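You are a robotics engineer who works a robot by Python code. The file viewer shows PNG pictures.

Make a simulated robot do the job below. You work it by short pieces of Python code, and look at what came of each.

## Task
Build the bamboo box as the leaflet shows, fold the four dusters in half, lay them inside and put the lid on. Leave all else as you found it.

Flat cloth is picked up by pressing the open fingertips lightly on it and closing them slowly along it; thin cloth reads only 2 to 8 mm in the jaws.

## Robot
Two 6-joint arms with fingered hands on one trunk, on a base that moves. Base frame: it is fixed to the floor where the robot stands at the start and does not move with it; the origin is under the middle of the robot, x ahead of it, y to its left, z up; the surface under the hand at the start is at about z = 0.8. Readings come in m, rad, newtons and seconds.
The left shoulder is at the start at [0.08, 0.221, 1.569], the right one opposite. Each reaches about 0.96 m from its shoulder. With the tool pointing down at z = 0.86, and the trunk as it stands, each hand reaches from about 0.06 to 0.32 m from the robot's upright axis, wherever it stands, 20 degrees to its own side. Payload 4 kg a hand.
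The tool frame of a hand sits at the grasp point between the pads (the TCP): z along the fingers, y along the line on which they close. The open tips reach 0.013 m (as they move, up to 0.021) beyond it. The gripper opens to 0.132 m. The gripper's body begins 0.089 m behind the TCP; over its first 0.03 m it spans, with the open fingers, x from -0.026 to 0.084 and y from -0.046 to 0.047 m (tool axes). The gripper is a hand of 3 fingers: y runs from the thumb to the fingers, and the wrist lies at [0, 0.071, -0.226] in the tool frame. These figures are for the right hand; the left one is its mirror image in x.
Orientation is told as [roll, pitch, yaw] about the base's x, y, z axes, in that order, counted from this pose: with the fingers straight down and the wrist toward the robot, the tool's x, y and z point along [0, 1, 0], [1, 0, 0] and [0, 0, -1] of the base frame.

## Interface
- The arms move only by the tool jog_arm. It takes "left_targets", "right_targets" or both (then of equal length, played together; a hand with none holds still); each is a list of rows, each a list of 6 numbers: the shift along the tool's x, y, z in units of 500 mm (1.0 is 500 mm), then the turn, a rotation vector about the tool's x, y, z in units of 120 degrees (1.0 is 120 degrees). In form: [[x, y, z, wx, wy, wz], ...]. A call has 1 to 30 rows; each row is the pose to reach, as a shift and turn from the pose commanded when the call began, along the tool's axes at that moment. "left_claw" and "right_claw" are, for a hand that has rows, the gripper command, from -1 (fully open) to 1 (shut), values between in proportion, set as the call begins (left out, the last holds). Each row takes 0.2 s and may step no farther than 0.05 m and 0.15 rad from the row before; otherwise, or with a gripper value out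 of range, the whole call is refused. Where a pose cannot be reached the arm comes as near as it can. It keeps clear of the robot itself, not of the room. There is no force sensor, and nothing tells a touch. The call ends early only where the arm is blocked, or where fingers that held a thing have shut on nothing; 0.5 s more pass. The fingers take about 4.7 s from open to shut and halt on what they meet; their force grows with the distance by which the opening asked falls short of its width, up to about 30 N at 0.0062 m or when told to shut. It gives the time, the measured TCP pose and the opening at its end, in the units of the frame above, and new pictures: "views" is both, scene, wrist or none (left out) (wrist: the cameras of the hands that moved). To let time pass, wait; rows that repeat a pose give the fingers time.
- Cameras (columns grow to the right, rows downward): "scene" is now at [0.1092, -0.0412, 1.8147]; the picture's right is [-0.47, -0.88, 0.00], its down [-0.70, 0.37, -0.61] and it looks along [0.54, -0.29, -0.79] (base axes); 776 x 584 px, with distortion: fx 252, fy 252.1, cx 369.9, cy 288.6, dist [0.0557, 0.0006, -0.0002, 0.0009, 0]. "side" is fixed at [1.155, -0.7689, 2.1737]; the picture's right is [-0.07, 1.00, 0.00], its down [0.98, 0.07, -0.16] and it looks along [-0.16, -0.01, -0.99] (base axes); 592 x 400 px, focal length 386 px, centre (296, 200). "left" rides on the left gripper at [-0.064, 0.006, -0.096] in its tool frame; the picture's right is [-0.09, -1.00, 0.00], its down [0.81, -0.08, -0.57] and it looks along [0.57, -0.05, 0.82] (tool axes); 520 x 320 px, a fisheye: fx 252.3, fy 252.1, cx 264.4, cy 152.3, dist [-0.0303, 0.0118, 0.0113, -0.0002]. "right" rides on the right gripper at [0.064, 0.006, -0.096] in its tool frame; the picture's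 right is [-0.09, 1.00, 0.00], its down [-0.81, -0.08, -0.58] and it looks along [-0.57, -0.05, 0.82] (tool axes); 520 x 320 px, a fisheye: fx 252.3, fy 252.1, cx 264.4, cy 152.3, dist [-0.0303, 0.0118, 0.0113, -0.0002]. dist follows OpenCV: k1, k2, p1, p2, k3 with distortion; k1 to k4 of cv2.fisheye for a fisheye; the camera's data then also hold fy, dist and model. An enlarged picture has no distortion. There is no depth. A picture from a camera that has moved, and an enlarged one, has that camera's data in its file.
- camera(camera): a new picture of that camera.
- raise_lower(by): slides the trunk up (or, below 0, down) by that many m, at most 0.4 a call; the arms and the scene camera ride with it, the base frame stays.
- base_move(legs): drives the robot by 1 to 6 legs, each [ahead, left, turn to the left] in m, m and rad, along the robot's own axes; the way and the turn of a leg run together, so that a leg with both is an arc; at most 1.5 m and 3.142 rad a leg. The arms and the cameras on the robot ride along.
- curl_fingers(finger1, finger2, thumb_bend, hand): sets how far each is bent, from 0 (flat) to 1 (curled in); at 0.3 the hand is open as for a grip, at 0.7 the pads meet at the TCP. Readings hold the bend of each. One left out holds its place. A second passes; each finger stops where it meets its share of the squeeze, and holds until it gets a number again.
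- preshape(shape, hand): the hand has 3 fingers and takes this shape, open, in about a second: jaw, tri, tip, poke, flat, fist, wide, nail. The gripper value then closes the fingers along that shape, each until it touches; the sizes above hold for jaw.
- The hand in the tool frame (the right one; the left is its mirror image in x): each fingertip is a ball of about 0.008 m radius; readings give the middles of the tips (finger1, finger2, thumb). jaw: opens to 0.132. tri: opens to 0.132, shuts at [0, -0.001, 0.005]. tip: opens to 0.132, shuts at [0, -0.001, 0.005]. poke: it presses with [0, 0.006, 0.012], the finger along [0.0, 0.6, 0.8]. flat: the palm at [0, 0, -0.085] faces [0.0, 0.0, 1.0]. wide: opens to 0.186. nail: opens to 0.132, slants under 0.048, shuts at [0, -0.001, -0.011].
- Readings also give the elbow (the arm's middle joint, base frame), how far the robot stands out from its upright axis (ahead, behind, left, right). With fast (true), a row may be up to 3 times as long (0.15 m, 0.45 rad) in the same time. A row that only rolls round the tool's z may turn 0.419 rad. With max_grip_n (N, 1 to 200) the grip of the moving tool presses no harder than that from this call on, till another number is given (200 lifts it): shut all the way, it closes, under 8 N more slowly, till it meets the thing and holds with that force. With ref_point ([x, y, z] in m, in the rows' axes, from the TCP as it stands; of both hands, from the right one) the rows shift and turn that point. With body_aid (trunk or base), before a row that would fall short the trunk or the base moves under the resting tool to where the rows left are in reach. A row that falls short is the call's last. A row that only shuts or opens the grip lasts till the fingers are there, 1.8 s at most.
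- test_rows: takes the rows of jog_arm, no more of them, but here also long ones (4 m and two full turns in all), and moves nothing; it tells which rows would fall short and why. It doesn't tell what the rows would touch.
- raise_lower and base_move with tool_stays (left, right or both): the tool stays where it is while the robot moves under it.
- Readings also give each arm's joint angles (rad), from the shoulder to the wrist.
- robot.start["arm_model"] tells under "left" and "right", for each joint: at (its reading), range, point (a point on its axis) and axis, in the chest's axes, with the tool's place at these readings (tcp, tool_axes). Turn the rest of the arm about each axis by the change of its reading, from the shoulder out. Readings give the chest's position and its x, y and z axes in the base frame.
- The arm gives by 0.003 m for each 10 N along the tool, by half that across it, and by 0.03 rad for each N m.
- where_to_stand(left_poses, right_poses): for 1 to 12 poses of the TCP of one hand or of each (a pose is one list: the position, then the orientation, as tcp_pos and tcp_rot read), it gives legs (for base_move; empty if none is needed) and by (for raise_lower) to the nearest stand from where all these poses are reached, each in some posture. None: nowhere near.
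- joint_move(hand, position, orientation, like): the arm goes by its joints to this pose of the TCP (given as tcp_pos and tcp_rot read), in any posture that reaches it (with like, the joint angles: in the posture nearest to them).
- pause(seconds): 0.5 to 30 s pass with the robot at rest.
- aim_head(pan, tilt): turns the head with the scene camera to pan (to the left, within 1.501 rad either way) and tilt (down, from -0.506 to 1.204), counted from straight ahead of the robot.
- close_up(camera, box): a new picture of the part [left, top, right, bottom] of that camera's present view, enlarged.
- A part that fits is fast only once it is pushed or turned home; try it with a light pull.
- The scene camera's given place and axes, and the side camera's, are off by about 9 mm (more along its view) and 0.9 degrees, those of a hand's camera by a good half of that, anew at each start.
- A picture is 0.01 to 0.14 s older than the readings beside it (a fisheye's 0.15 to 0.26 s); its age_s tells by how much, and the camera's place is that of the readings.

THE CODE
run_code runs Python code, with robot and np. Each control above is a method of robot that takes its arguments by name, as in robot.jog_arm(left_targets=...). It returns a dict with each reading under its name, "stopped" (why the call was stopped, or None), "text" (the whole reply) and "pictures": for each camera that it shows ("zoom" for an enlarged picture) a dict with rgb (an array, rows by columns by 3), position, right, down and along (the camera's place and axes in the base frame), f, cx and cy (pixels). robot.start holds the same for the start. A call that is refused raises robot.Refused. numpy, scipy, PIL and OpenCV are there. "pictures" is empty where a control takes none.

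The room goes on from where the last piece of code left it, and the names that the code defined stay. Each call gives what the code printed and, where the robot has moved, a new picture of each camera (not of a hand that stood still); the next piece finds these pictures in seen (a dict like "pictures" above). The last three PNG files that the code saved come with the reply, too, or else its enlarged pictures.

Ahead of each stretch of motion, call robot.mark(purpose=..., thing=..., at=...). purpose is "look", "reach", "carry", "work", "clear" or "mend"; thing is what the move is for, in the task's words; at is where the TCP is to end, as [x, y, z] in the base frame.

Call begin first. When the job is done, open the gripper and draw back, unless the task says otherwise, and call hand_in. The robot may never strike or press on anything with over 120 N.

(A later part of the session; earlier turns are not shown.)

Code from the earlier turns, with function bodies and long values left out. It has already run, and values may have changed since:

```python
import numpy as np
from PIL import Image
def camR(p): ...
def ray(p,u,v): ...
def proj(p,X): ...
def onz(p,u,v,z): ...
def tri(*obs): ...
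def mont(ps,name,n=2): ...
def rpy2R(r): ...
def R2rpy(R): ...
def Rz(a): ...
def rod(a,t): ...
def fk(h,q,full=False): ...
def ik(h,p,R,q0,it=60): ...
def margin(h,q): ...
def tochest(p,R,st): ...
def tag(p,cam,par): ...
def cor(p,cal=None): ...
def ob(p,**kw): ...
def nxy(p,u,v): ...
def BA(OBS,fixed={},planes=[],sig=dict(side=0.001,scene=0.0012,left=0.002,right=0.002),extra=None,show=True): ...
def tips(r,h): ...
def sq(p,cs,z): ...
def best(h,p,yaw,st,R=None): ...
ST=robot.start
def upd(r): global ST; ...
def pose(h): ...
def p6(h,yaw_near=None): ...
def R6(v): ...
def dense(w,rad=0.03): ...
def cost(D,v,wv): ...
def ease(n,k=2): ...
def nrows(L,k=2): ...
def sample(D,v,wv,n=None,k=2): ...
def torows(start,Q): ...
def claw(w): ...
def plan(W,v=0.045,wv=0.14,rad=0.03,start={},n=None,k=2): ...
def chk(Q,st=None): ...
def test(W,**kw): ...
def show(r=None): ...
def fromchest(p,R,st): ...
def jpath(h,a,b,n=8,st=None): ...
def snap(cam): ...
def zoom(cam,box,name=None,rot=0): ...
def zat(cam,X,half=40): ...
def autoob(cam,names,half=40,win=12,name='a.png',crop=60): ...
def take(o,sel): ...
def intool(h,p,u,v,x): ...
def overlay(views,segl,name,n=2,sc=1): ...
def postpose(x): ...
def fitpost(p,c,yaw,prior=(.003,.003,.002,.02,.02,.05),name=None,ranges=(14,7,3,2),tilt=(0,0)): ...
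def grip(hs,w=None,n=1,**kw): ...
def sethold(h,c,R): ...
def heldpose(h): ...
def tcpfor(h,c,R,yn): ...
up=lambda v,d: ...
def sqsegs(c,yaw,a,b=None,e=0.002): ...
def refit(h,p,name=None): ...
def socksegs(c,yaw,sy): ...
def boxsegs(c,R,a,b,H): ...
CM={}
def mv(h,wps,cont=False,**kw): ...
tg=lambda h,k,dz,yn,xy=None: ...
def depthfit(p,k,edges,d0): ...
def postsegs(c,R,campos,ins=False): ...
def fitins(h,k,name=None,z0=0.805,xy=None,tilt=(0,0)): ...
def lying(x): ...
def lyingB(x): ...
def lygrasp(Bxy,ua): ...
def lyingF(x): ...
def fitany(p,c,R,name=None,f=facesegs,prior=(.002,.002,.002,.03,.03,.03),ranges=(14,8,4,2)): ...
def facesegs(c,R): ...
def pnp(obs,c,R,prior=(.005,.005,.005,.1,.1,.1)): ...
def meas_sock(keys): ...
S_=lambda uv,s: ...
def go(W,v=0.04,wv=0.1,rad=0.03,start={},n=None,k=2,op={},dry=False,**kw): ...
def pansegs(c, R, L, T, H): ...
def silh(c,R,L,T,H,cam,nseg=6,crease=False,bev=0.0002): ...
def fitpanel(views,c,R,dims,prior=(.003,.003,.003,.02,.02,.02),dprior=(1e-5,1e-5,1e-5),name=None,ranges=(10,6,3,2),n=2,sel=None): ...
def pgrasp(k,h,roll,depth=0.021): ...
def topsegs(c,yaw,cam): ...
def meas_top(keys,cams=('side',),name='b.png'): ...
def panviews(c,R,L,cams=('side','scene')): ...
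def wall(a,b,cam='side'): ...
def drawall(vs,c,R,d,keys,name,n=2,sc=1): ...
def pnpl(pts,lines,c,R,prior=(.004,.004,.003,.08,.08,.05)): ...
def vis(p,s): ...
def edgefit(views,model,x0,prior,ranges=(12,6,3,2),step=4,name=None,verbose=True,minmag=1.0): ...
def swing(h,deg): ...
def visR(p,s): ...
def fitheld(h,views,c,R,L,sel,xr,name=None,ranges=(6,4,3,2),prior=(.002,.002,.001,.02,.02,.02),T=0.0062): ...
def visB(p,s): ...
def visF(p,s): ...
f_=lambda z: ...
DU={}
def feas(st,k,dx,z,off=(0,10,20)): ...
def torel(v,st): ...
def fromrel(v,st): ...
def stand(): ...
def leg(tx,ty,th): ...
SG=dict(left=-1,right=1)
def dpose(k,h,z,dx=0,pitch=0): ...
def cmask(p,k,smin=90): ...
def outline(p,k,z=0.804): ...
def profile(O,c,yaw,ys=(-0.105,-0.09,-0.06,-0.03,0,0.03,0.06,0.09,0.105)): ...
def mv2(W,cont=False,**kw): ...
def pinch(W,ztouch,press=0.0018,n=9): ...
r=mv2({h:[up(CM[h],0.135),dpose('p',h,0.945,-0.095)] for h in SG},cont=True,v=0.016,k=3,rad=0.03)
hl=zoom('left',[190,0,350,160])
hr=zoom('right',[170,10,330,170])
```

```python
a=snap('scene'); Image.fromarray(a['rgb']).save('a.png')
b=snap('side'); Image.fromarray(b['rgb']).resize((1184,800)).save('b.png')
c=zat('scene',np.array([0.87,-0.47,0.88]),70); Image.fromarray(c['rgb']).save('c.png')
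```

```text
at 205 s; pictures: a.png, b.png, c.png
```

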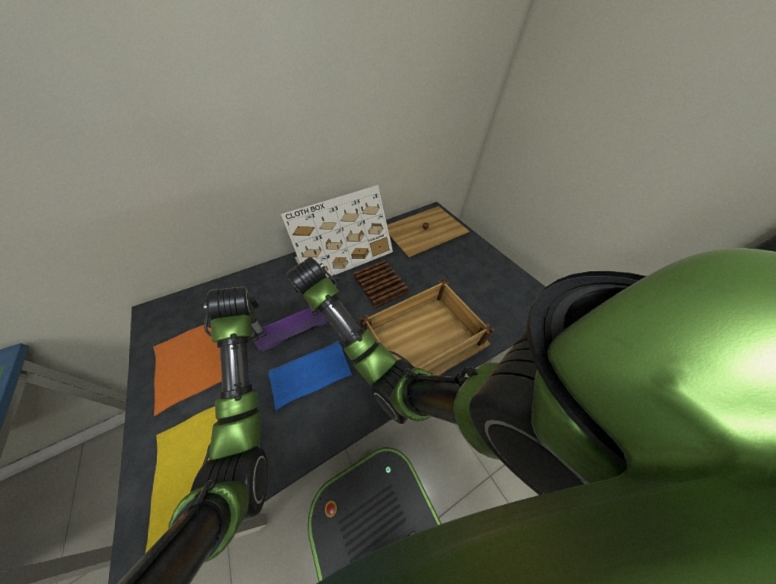

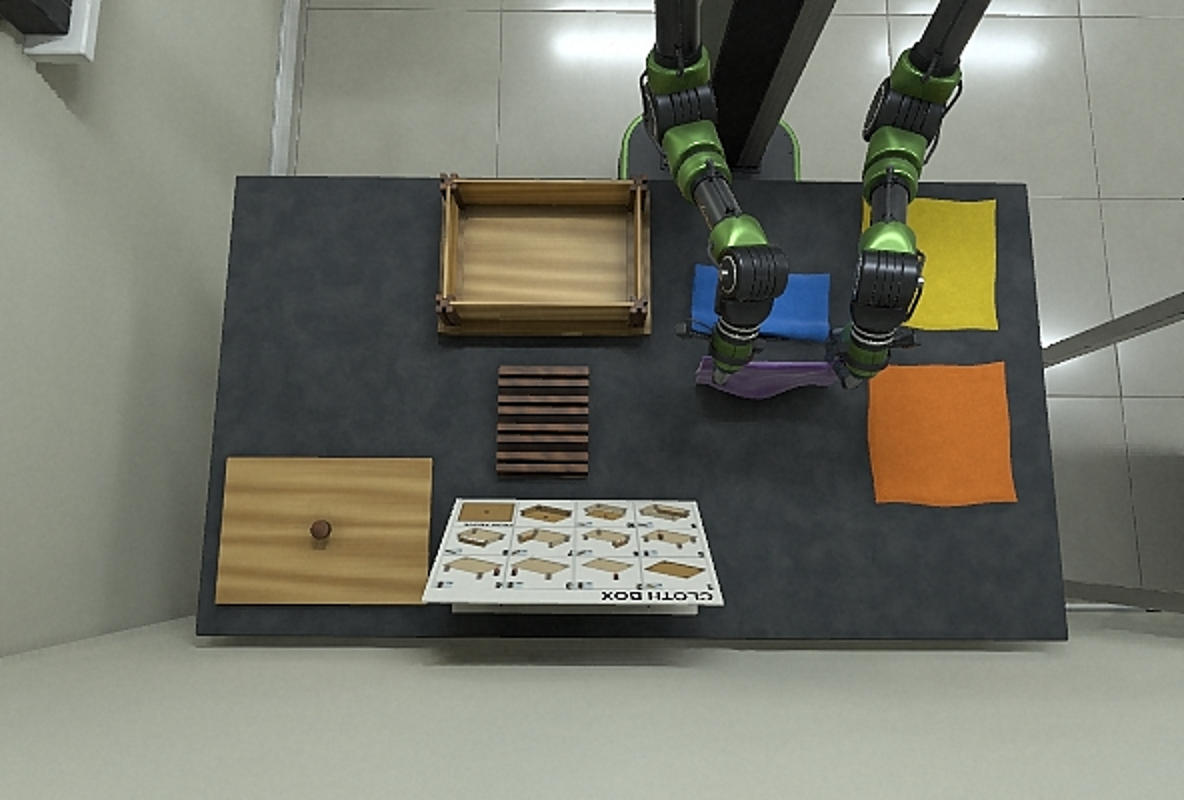

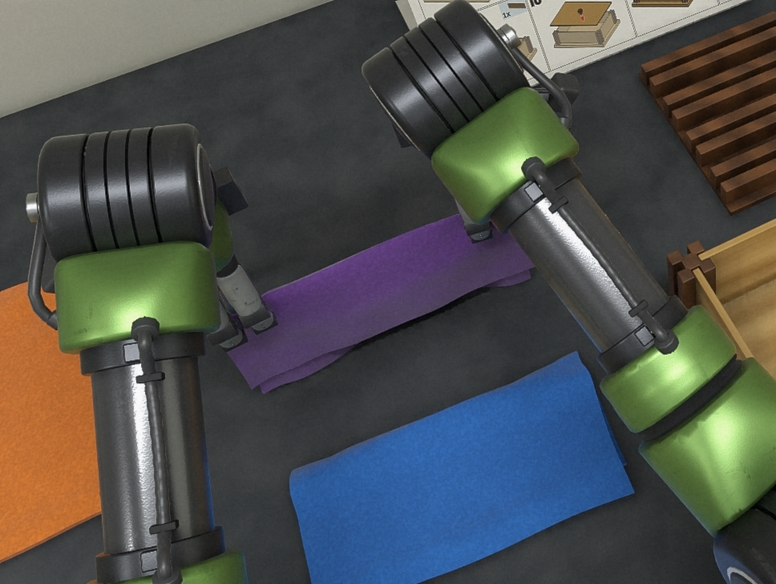

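```python
robot.mark(purpose='work',thing='purple duster',at=list(dpose('p','right',0.826,0.03)[:3]))
r=mv2({h:[dpose('p',h,0.905,-0.087),dpose('p',h,0.85,-0.02),dpose('p',h,0.826,0.03)] for h in SG},v=0.014,k=3,rad=0.02)
c=zat('scene',np.array([0.93,-0.47,0.81]),60); Image.fromarray(c['rgb']).save('a.png')
c=zat('side',np.array([0.93,-0.47,0.81]),60); Image.fromarray(c['rgb']).save('b.png')
```

```text
left 16 rows -> [   0.9898   -0.371     0.8264    0.1146   -0.1719 -172.2311] err mm [0.4 0.2 0.4] w 0.0
right 16 rows -> [  0.9934  -0.5663   0.8268   0.       0.1719 175.898 ] err mm [0.  0.  0.8] w 0.0
at 209 s; pictures: scene, right, left, side, a.png, b.png
```

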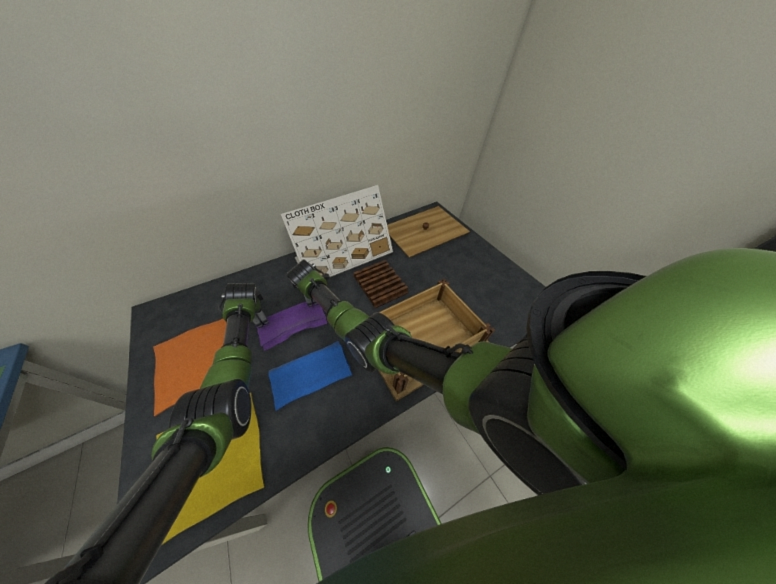

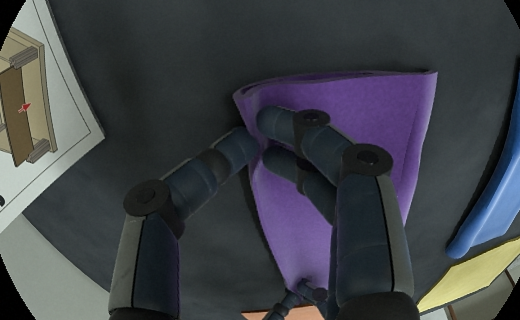

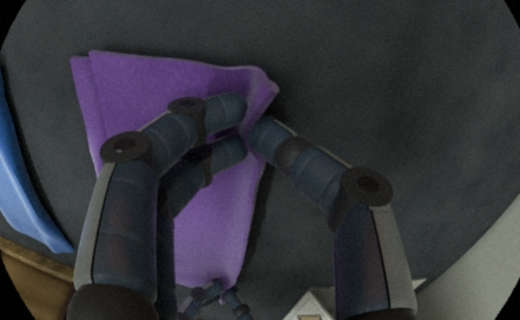

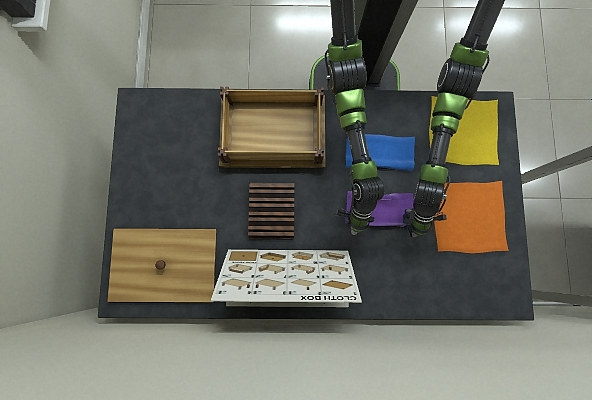

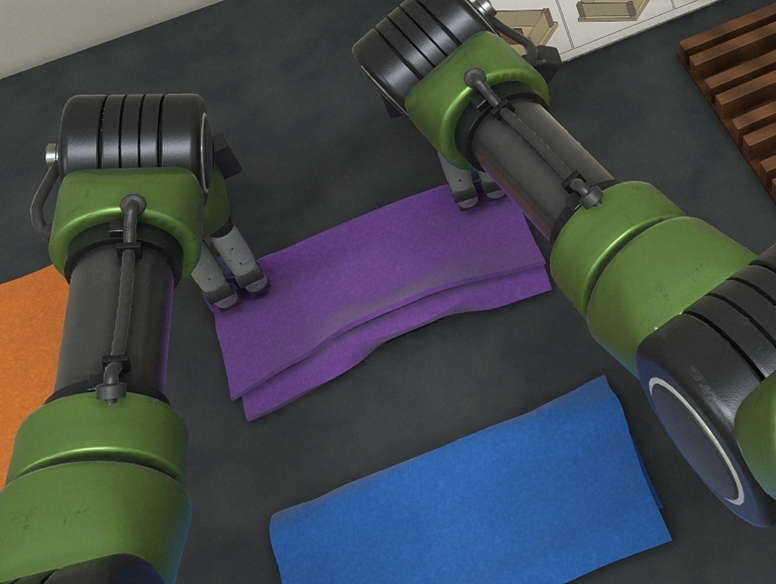

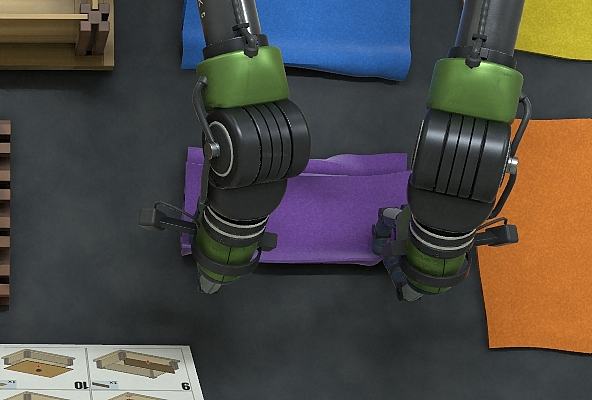

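```python
show()
c=zat('scene',np.array([0.92,-0.47,0.81]),40); Image.fromarray(c['rgb']).save('a.png')
c2=zat('side',np.array([0.92,-0.47,0.81]),45); Image.fromarray(c2['rgb']).save('b.png')
```

```text
t 208.8 stopped None
left [ 0.9898 -0.371   0.8264] [   0.11   -0.17 -172.23] w 0.0 q [-0.215, 0.691, 0.0, 0.784, -0.269, -0.817, -2.714]
right [ 0.9934 -0.5663  0.8268] [  0.     0.17 175.9 ] w 0.0 q [-0.22, 0.667, 0.0, 0.827, -0.29, -0.838, -2.686]
at 209 s; pictures: a.png, b.png
```

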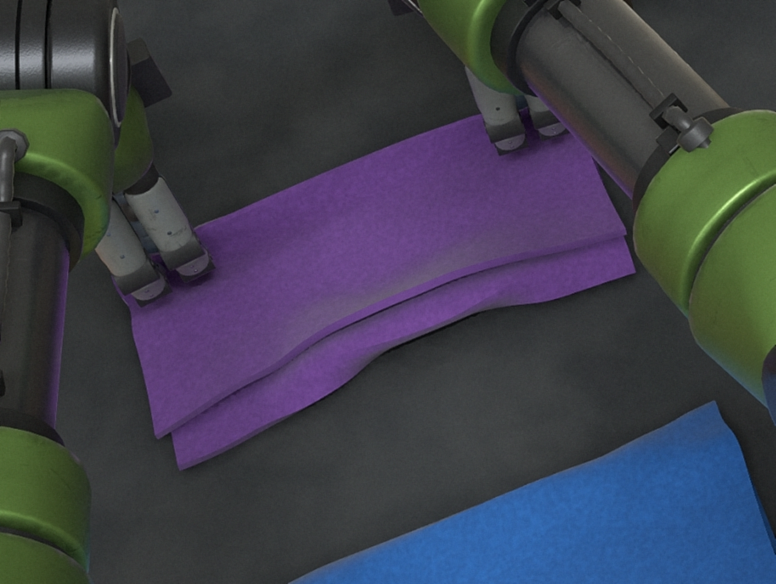

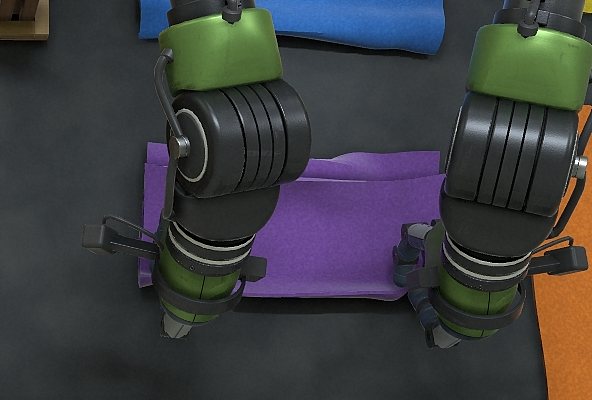

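```python
robot.mark(purpose='clear',thing='purple duster',at=list(dpose('p','right',0.89,0.0)[:3]))
r=grip(['left','right'],0.035)
c=zat('scene',np.array([0.92,-0.47,0.81]),40); Image.fromarray(c['rgb']).save('c.png')
r=mv2({h:[dpose('p',h,0.865,0.03),dpose('p',h,0.89,0.02)] for h in SG},v=0.025,k=2,rad=0.015,op=dict(left=0.045,right=0.045))
c=zat('scene',np.array([0.92,-0.47,0.81]),40); Image.fromarray(c['rgb']).save('a.png')
c2=zat('side',np.array([0.92,-0.47,0.81]),45); Image.fromarray(c2['rgb']).save('b.png')
```

```text
left w 0.0356 [   0.99     -0.3706    0.8258    0.1146   -0.1719 -172.2311] [[-0.0122, 0.0251, 0.0052], [0.0114, 0.0255, 0.0051], [-0.0001, -0.0264, 0.0043]] None
right w 0.0345 [  0.9937  -0.5666   0.8267   0.       0.1719 175.898 ] [[0.0119, 0.0248, 0.005], [-0.0118, 0.0249, 0.0058], [-0.0003, -0.0267, 0.0043]] None
left 5 rows -> [   0.9784   -0.3719    0.89     -0.2865    0.2292 -172.1738] err mm [-1.  -0.5  0. ] w 0.0451
right 5 rows -> [  0.9833  -0.5661   0.8895   0.       0.1719 175.3824] err mm [-0.1  0.5 -0.5] w 0.044
at 211 s; pictures: scene, right, left, side, c.png, a.png, b.png
```

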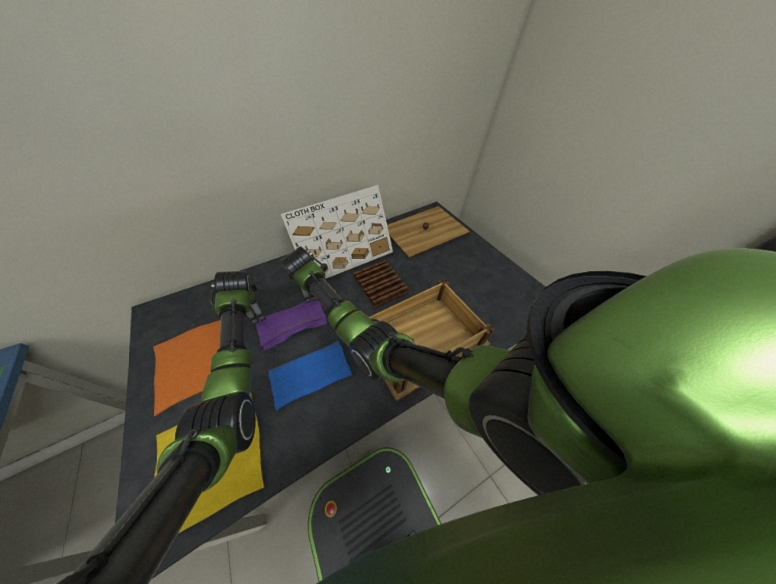

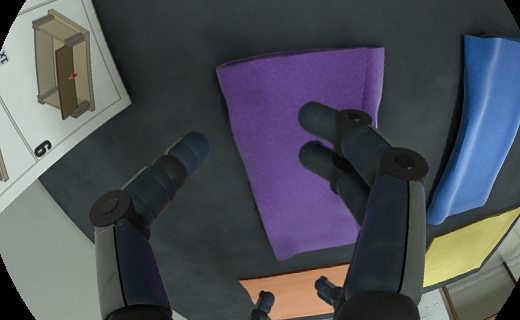

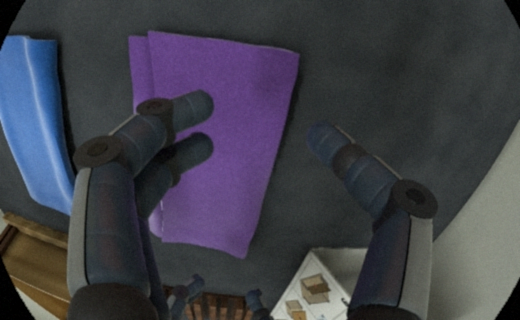

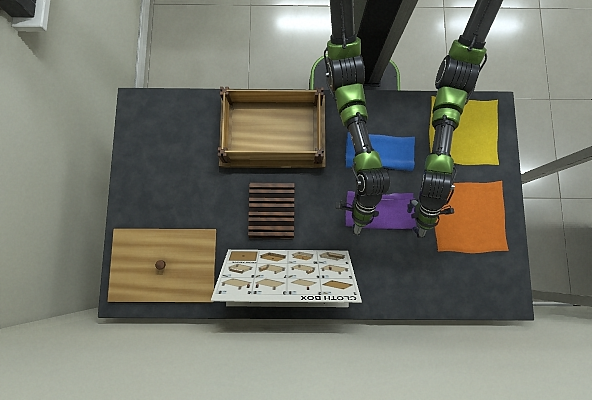

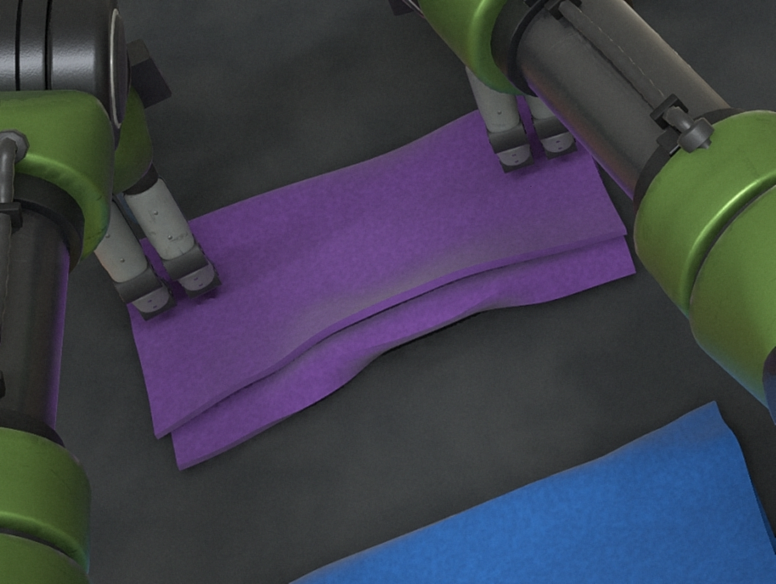

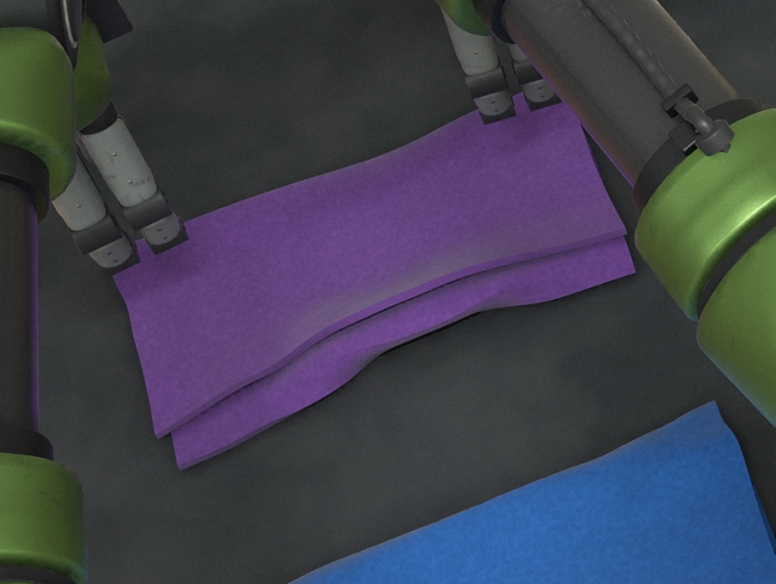

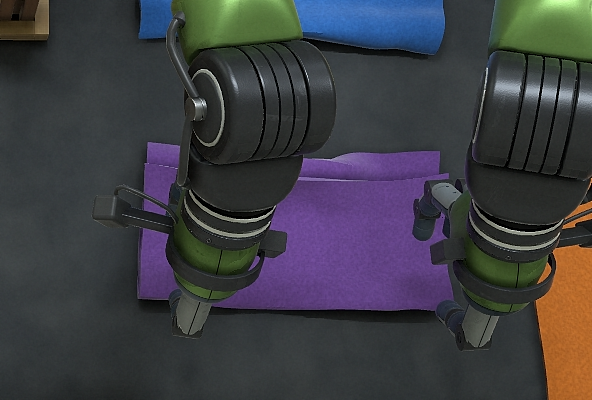

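```python
SY=(0.185,-0.19,0.045,1.39)
print(feas(SY,'o',0.004,0.815)); print(feas(SY,'o',0.004,0.945)); print(feas(SY,'o',-0.13,0.826))
print(feas(SY,'y',0,0.815)); print(feas(SY,'y',0,0.945)); print(feas(SY,'y',0.13,0.826))
print(leg(*SY[:3]))
print(robot.start.keys())
```

```text
l off 0 m0.23 J1 -0.20 J2 0.77 | r off 0 m0.14 J1 -0.21 J2 0.83
l off10 m0.32 J1 -0.22 J2 0.73 | r off10 m0.26 J1 -0.23 J2 0.75
l off 0 m0.18 J1 -0.24 J2 0.28 | r off 0 m0.14 J1 -0.27 J2 0.31
l off 0 m0.27 J1 -0.40 J2 -0.19 | r off 0 m0.37 J1 -0.43 J2 -0.20
l off 0 m0.17 J1 -0.40 J2 -0.09 | r off 0 m0.25 J1 -0.43 J2 -0.10
l off 0 m0.15 J1 -0.30 J2 0.15 | r off 0 m0.22 J1 -0.29 J2 0.12
[-0.056548329936591965, 0.31245861546992476, 0.0028869894296930446]
dict_keys(['stopped', 'text', 'time', 'left_tcp_pos', 'left_tcp_rot', 'left_gripper_width', 'left_shape', 'left_bend', 'left_fingertips', 'left_joint angles', 'left_elbow', 'right_tcp_pos', 'right_tcp_rot', 'right_gripper_width', 'right_shape', 'right_bend', 'right_fingertips', 'right_joint angles', 'right_elbow', 'trunk travel left (down, up)', 'robot x, y, heading', 'stands out', 'chest position', 'chest axes', 'head pan, tilt', 'pictures', 'arm_model'])
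at 211 s; pictures: none, as the robot has not moved
```

```python
SY=(0.195,-0.185,0.045,1.39)
robot.mark(purpose='reach',thing='orange duster',at=list(dpose('o','right',0.815,0.004)[:3]))
r=upd(robot.base_move(legs=[leg(*SY[:3])])); print(r['stopped'],stand()); show()
snap('side'); snap('scene')
c2=zat('side',np.array([0.85,-0.30,0.81]),100); Image.fromarray(c2['rgb']).save('b.png')
```

```text
None (0.1955, -0.1873, np.float64(0.04551409150841617), 1.3902)
t 213.5 stopped None
left [ 0.9184 -0.0563  0.8903] [  -0.4     0.17 -172.  ] w 0.0451 q [-0.223, 0.62, 0.0, 1.093, -0.241, -1.047, -2.777]
right [ 0.9239 -0.2505  0.8894] [ -0.11   0.23 175.61] w 0.044 q [-0.227, 0.611, 0.0, 1.108, -0.258, -1.058, -2.742]
at 213 s; pictures: scene, right, left, side, b.png
```

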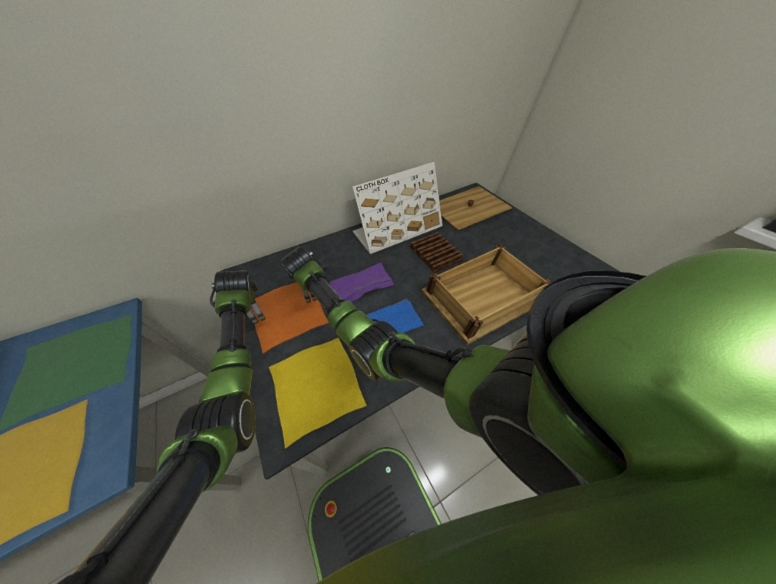

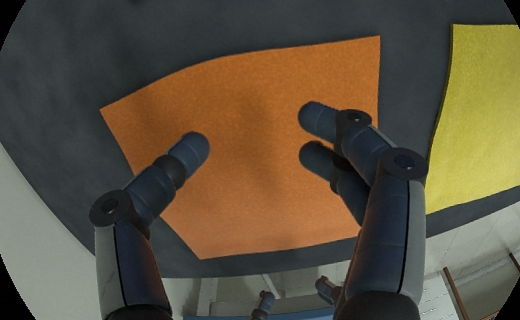

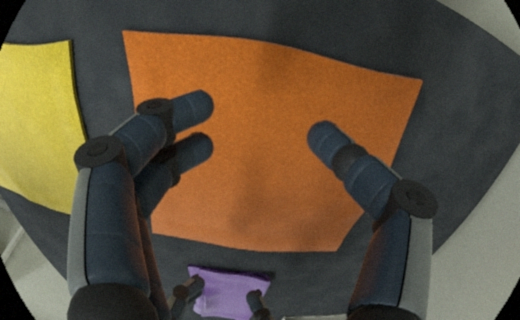

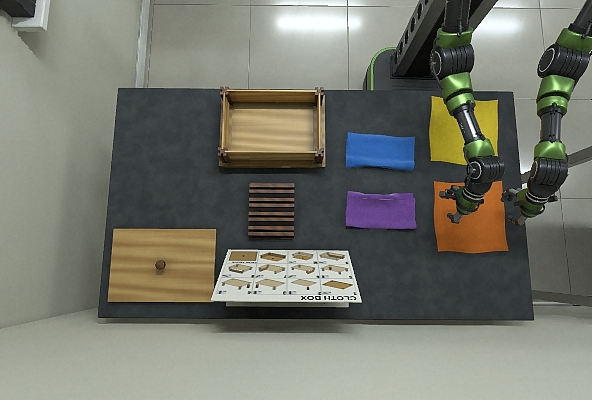

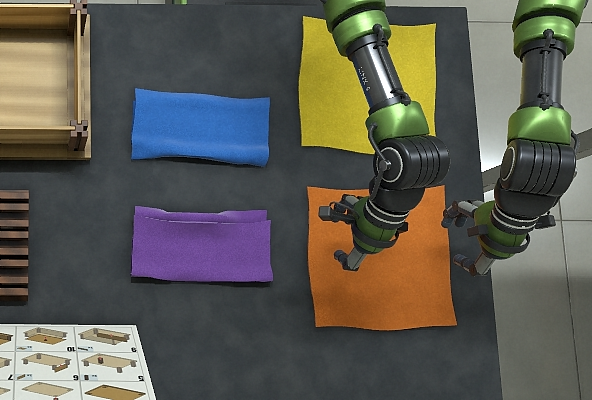

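```python
pl=snap('left'); pr=snap('right')
for p,n in((pl,'left'),(pr,'right')):
    O=outline(p,'o'); 
    L=(O-DU['o']['c'])@Rz(np.radians(DU['o']['yaw']))[:2,:2]
    cs=[O[np.argmax(L@np.array(d))] for d in((1,1),(-1,1),(1,-1),(-1,-1))]
    print(n,np.round(cs,4).tolist(),'left mid',((cs[0]+cs[1])/2).round(4),'right mid',((cs[2]+cs[3])/2).round(4))
print(DU['o'])
z=zoom('scene',[0,280,300,560],'a.png')
```

```text
left [[1.052, -0.0188], [0.8038, -0.0362], [1.0552, -0.2359], [0.8415, -0.219]] left mid [ 0.9279 -0.0275] right mid [ 0.9483 -0.2274]
right [[1.0222, -0.1224], [0.8711, -0.1223], [1.0703, -0.2644], [0.8258, -0.2822]] left mid [ 0.9466 -0.1223] right mid [ 0.948  -0.2733]
{'c': array([ 0.9373, -0.146 ]), 'yaw': np.float64(4.743849879175315), 'w': np.float64(0.24966156268808032), 'left': array([ 0.9345, -0.0544]), 'right': array([ 0.9489, -0.2474])}
at 213 s; pictures: a.png
```

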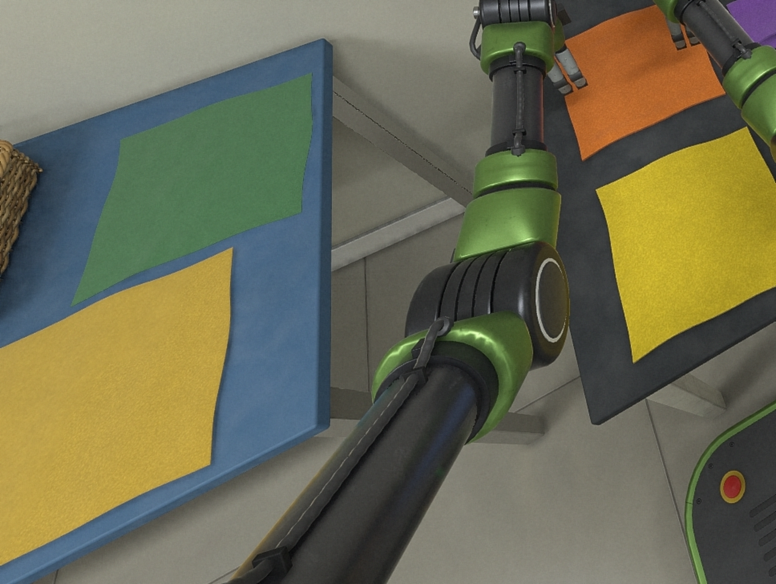

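```python
robot.mark(purpose='reach',thing='orange duster',at=list(dpose('o','right',0.815,0.001)[:3]))
r=pinch({h:dpose('o',h,0.8168,0.001) for h in SG},ztouch=0.8168)
```

```text
left 11 rows -> [   0.9354   -0.0522    0.8173   -0.1146    0.1146 -169.1944] err mm [-0.1  2.1  2.3] w 0.0458
right 11 rows -> [  0.9503  -0.2449   0.8173   0.2292  -0.2292 178.4191] err mm [0.4 2.4 2.3] w 0.0447
left w 0.011 [ 0.9366 -0.0525  0.8177] [[-0.0119, 0.0227, 0.0039], [0.0121, 0.0188, 0.0033], [0.0001, 0.0012, 0.0012]]
right w 0.0053 [ 0.9509 -0.2445  0.8169] [[0.0123, 0.0084, 0.0026], [-0.0117, 0.006, 0.0047], [-0.0005, -0.0103, 0.0028]]
at 221 s; pictures: scene, right, left, side
```

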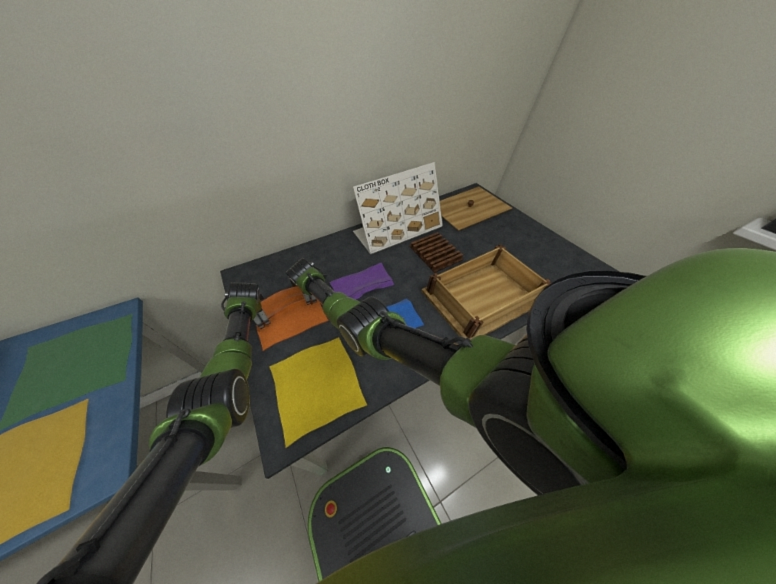

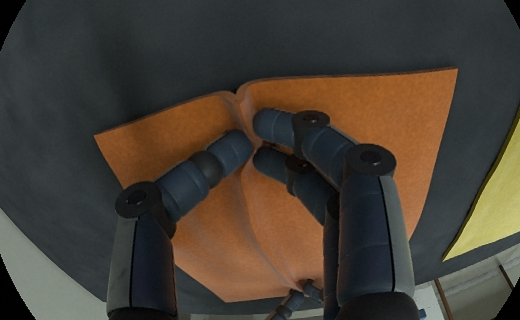

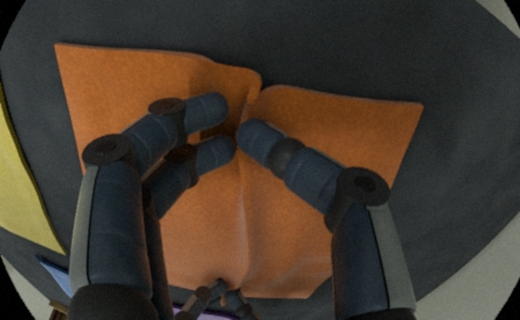

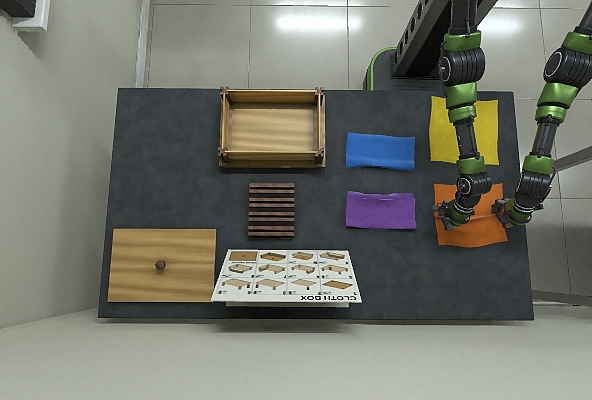

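```python
pl=snap('left'); pr=snap('right')
a=zoom('left',[150,40,350,200]); b=zoom('right',[150,40,350,200]); mont([a,b],'a.png')
snap('scene'); c=zat('scene',np.array([0.94,-0.15,0.81]),50); Image.fromarray(c['rgb']).save('b.png')
snap('side'); c=zat('side',np.array([0.94,-0.15,0.81]),50); Image.fromarray(c['rgb']).save('c.png')
print(ST['left_fingertips'],ST['left_bend'],ST['right_bend'])
```

```text
[[-0.0119, 0.0227, 0.0039], [0.0121, 0.0188, 0.0033], [0.0001, 0.0012, 0.0012]] [0.61, 0.64, 0.71] [0.71, 0.71, 0.68]
at 221 s; pictures: a.png, b.png, c.png
```

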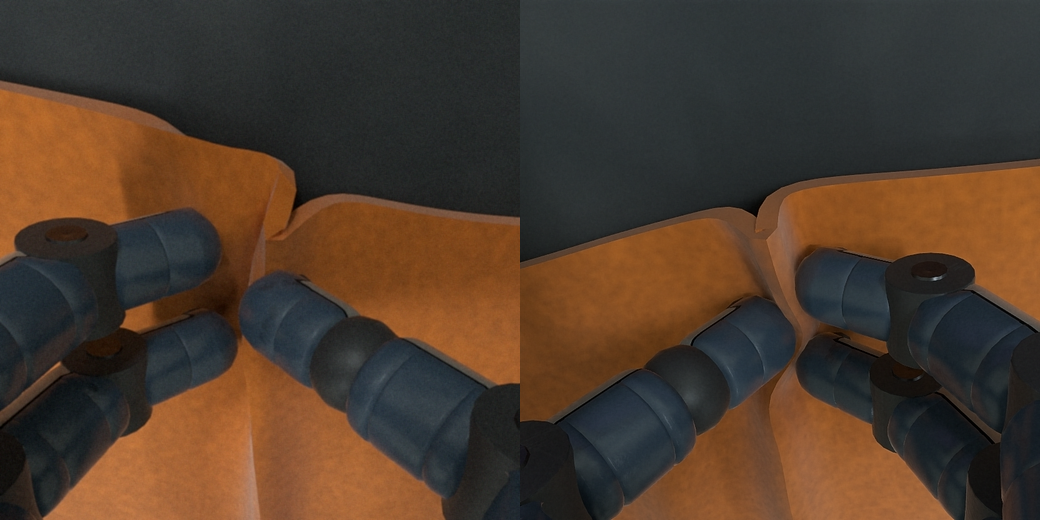

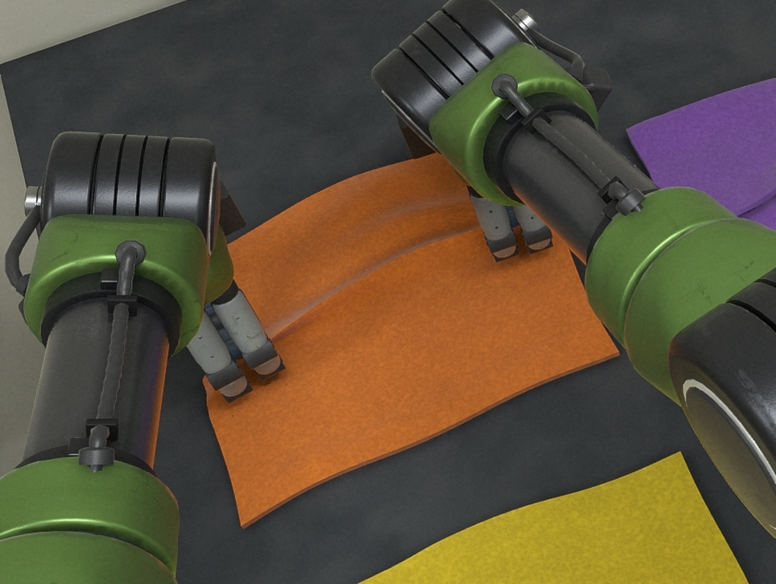

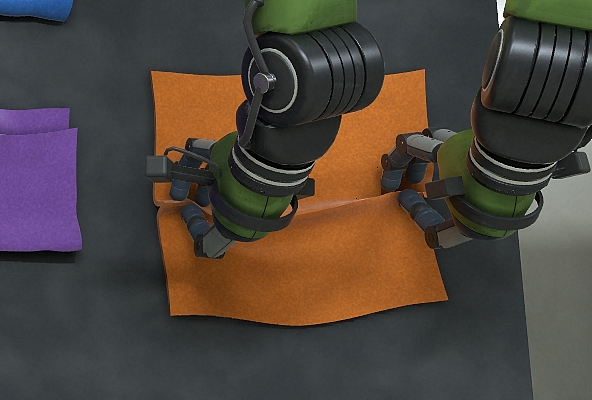

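```python
robot.mark(purpose='work',thing='orange duster',at=list(dpose('o','right',0.945,0.001)[:3]))
r=mv2({h:[dpose('o',h,0.845,0.001)] for h in SG},v=0.007,k=3,cont=True)
show(); print(ST['left_fingertips'],ST['right_fingertips'])
pl=snap('left'); pr=snap('right')
a=zoom('left',[100,10,400,250]); b=zoom('right',[100,10,400,250]); mont([a,b],'a.png')
```

```text
STOPPED time: 222.4
left_tcp_pos: [0.9358, -0.0523, 0.8437]
left_tcp_rot: [-0.002, 0.0, -2.953]
left_gripper_width: 0.0004
left_shape: jaw
left_bend: [0.67, 0.68, 0.7]
left_fingertips: [[-0.0125, 0.0129, 0.0052], [0.0119, 0.011, 0.005], [0.0003, -0.0055, 0.0039]]
left_joint angles: [-0.22, 0.705, 0.0, 0.806, -0.307, -0.867, -2.658]
left_elbow: [0.528, -0.007, 1.13]
right_tcp_pos: [0.9503, -0.2451, 0.8443]
right_tcp_rot: [0.002, 0.0, 3.119]
right_gripper_width: 0.0046
right_shape: jaw
right_bend: [0.71, 0.71, 0.68]
right_fingertips: [[0.0123, 0.0084, 0.0026], [-0.0122, 0.005, 0.0056], [0.0001, -0.0094, 0.0033]]
right_joint angles: [-0.213, 0.728, 0.0, 0.77, -0.246, -0.833, -2.756]
right_elbow: [0.549, -0.33, 1.135]
left joints allow a turn about the tool's z of: [0.175, -0.698]
right joints allow a turn about the tool's z of: [0.524, -0.175]
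trunk travel left (down, up): [-0.643, 0.197]
robot x, y, heading: [0.1933, -0.1836, 0.046]
stands out: [0.81, 0.29, 0.31, 0.31]
chest position: [0.1956, -0.184, 1.3902]
chest axes: [[0.999, 0.0455, -0.0038], [-0.0455, 0.999, 0.0], [0.0038, 0.0002, 1.0]]
head pan, tilt: [-0.487, 0.909]
stopped in row 8 (left hand): the held thing left the tool; the commanded pose is now the measured one
left 8 rows -> [   0.9358   -0.0523    0.8437   -0.1146    0.     -169.1944] err mm [ 0.3  2.  -1.3] w 0.0004
right 8 rows -> [  0.9503  -0.2451   0.8443   0.1146   0.     178.7055] err mm [ 0.4  2.2 -0.7] w 0.0046
t 222.4 stopped stopped in row 8 (left hand): the held thing left the tool; the commanded pose is now the measured one
left [ 0.9358 -0.0523  0.8437] [  -0.11    0.   -169.19] w 0.0004 q [-0.22, 0.705, 0.0, 0.806, -0.307, -0.867, -2.658]
right [ 0.9503 -0.2451  0.8443] [  0.11   0.   178.71] w 0.0046 q [-0.213, 0.728, 0.0, 0.77, -0.246, -0.833, -2.756]
[[-0.0125, 0.0129, 0.0052], [0.0119, 0.011, 0.005], [0.0003, -0.0055, 0.0039]] [[0.0123, 0.0084, 0.0026], [-0.0122, 0.005, 0.0056], [0.0001, -0.0094, 0.0033]]
at 223 s; pictures: scene, right, left, side, a.png
```

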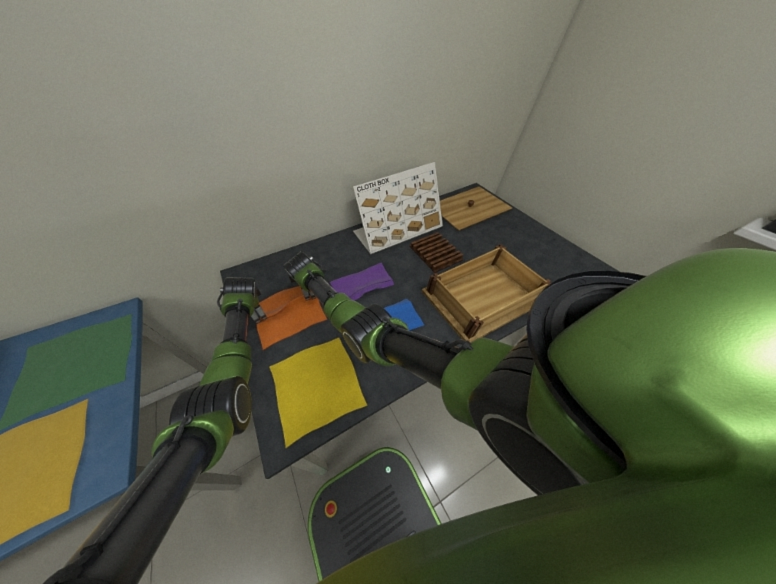

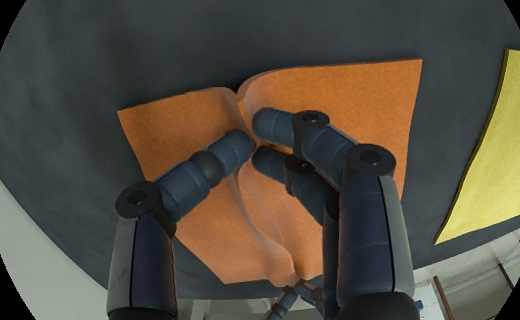

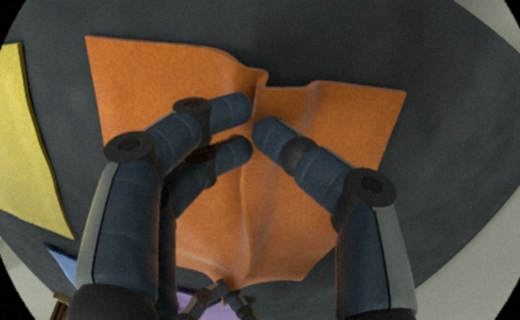

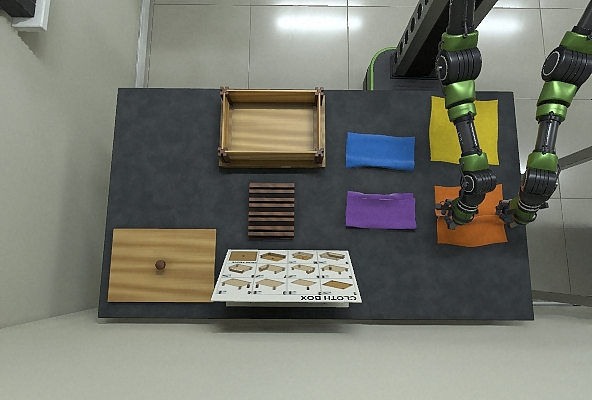

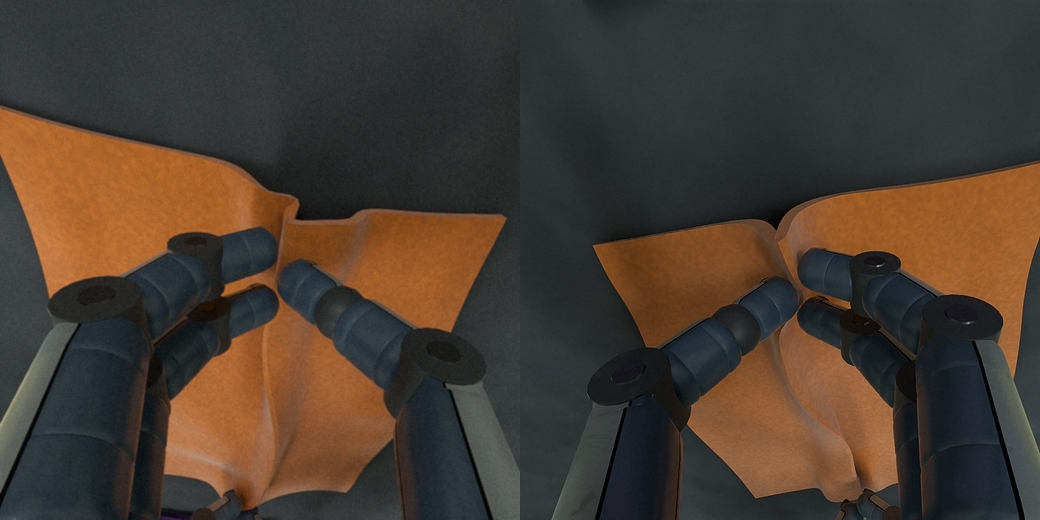

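```python
r=mv2({h:[dpose('o',h,0.94,0.001)] for h in SG},v=0.016,k=3)
show()
pl=snap('left'); pr=snap('right')
a=zoom('left',[100,10,400,250]); b=zoom('right',[100,10,400,250]); mont([a,b],'a.png')
snap('scene'); c=zat('scene',np.array([0.94,-0.15,0.87]),50); Image.fromarray(c['rgb']).save('b.png')
snap('side'); c=zat('side',np.array([0.94,-0.15,0.87]),50); Image.fromarray(c['rgb']).save('c.png')
```

```text
left 9 rows -> [   0.9354   -0.0542    0.94     -0.1146    0.     -169.1944] err mm [-0.1  0.1  0. ] w 0.0
right 9 rows -> [  0.9495  -0.2476   0.9401   0.1146   0.     178.7055] err mm [-0.4 -0.3  0.1] w 0.0046
t 225.0 stopped None
left [ 0.9354 -0.0542  0.94  ] [  -0.11    0.   -169.19] w 0.0 q [-0.223, 0.696, 0.0, 1.107, -0.258, -1.147, -2.749]
right [ 0.9495 -0.2476  0.9401] [  0.11   0.   178.71] w 0.0046 q [-0.211, 0.707, 0.0, 1.087, -0.199, -1.121, -2.84]
at 225 s; pictures: scene, right, left, side, a.png, b.png, c.png
```

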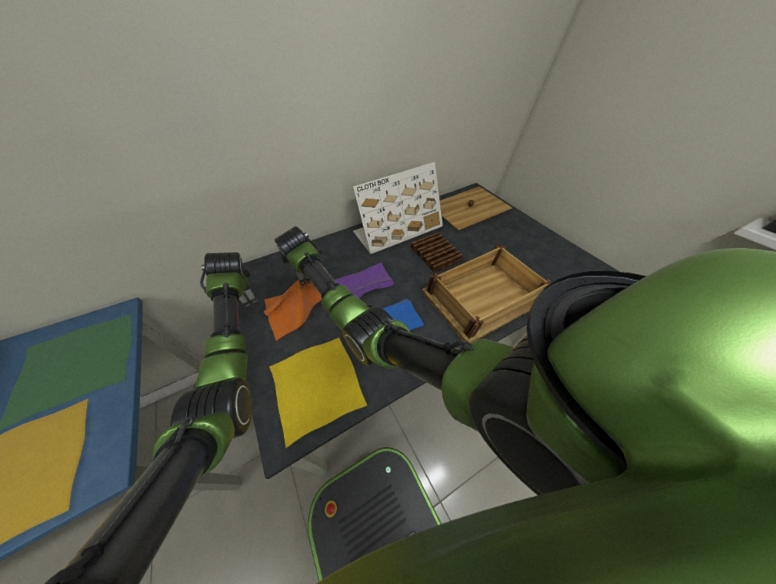

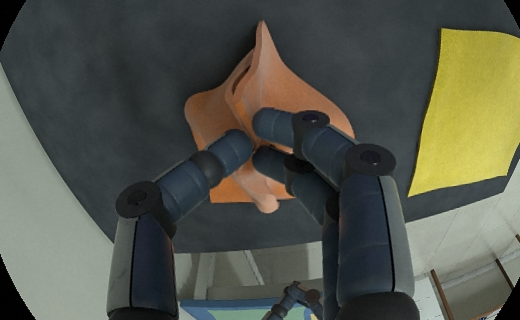

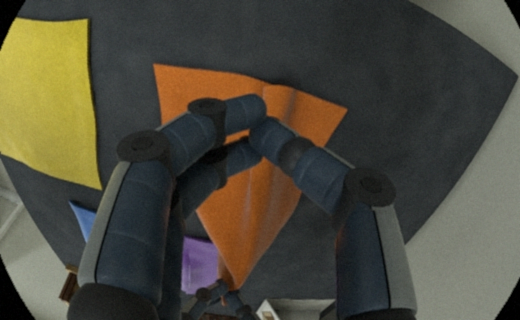

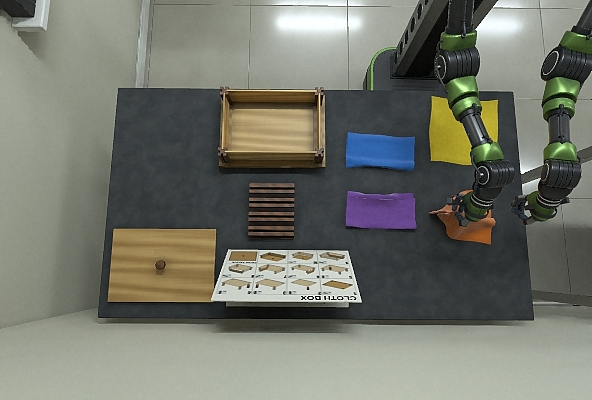

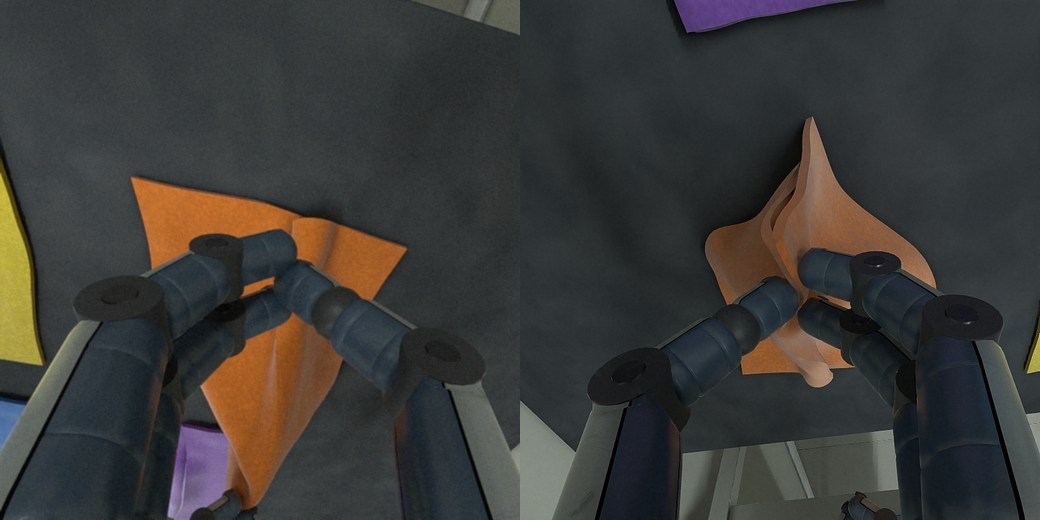

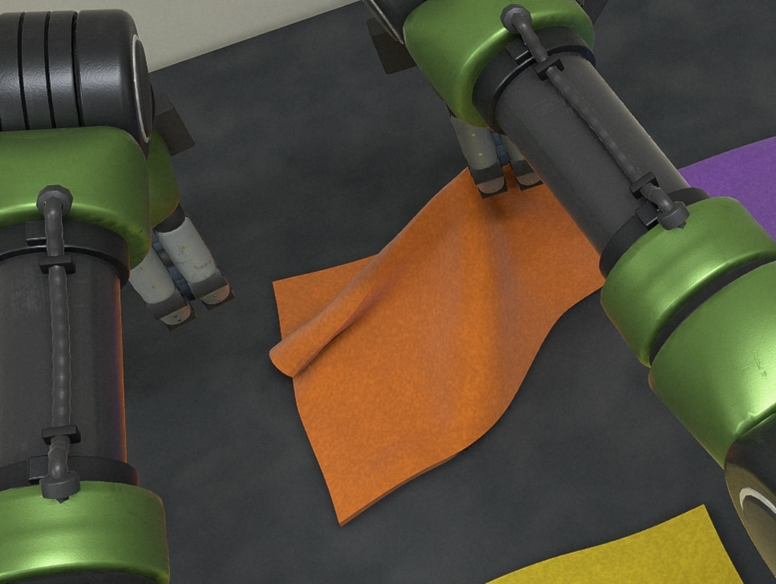

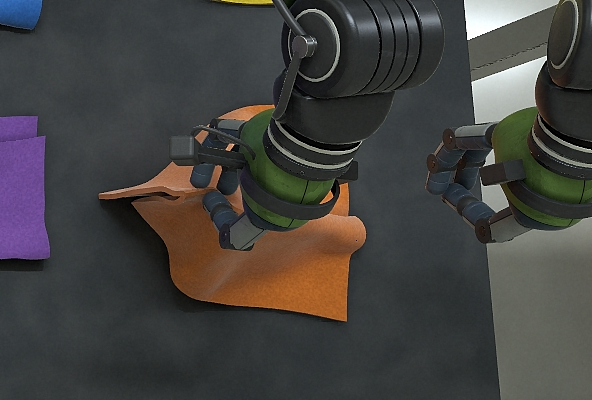

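```python
X=np.array([0.93,-0.12,0.815])
pl=snap('left'); pr=snap('right'); snap('scene'); snap('side')
v1=zat('scene',X,22); v2=zat('side',X,26); v3=zoom('left',[160,60,350,200]); v4=zoom('right',[200,160,330,240])
Image.fromarray(v1['rgb']).save('a.png'); Image.fromarray(v2['rgb']).save('b.png'); mont([v3,v4],'c.png')
print([v['rgb'].shape for v in (v1,v2,v3,v4)])
```

```text
[(584, 776, 3), (400, 592, 3), (520, 520, 3), (520, 520, 3)]
at 225 s; pictures: a.png, b.png, c.png
```

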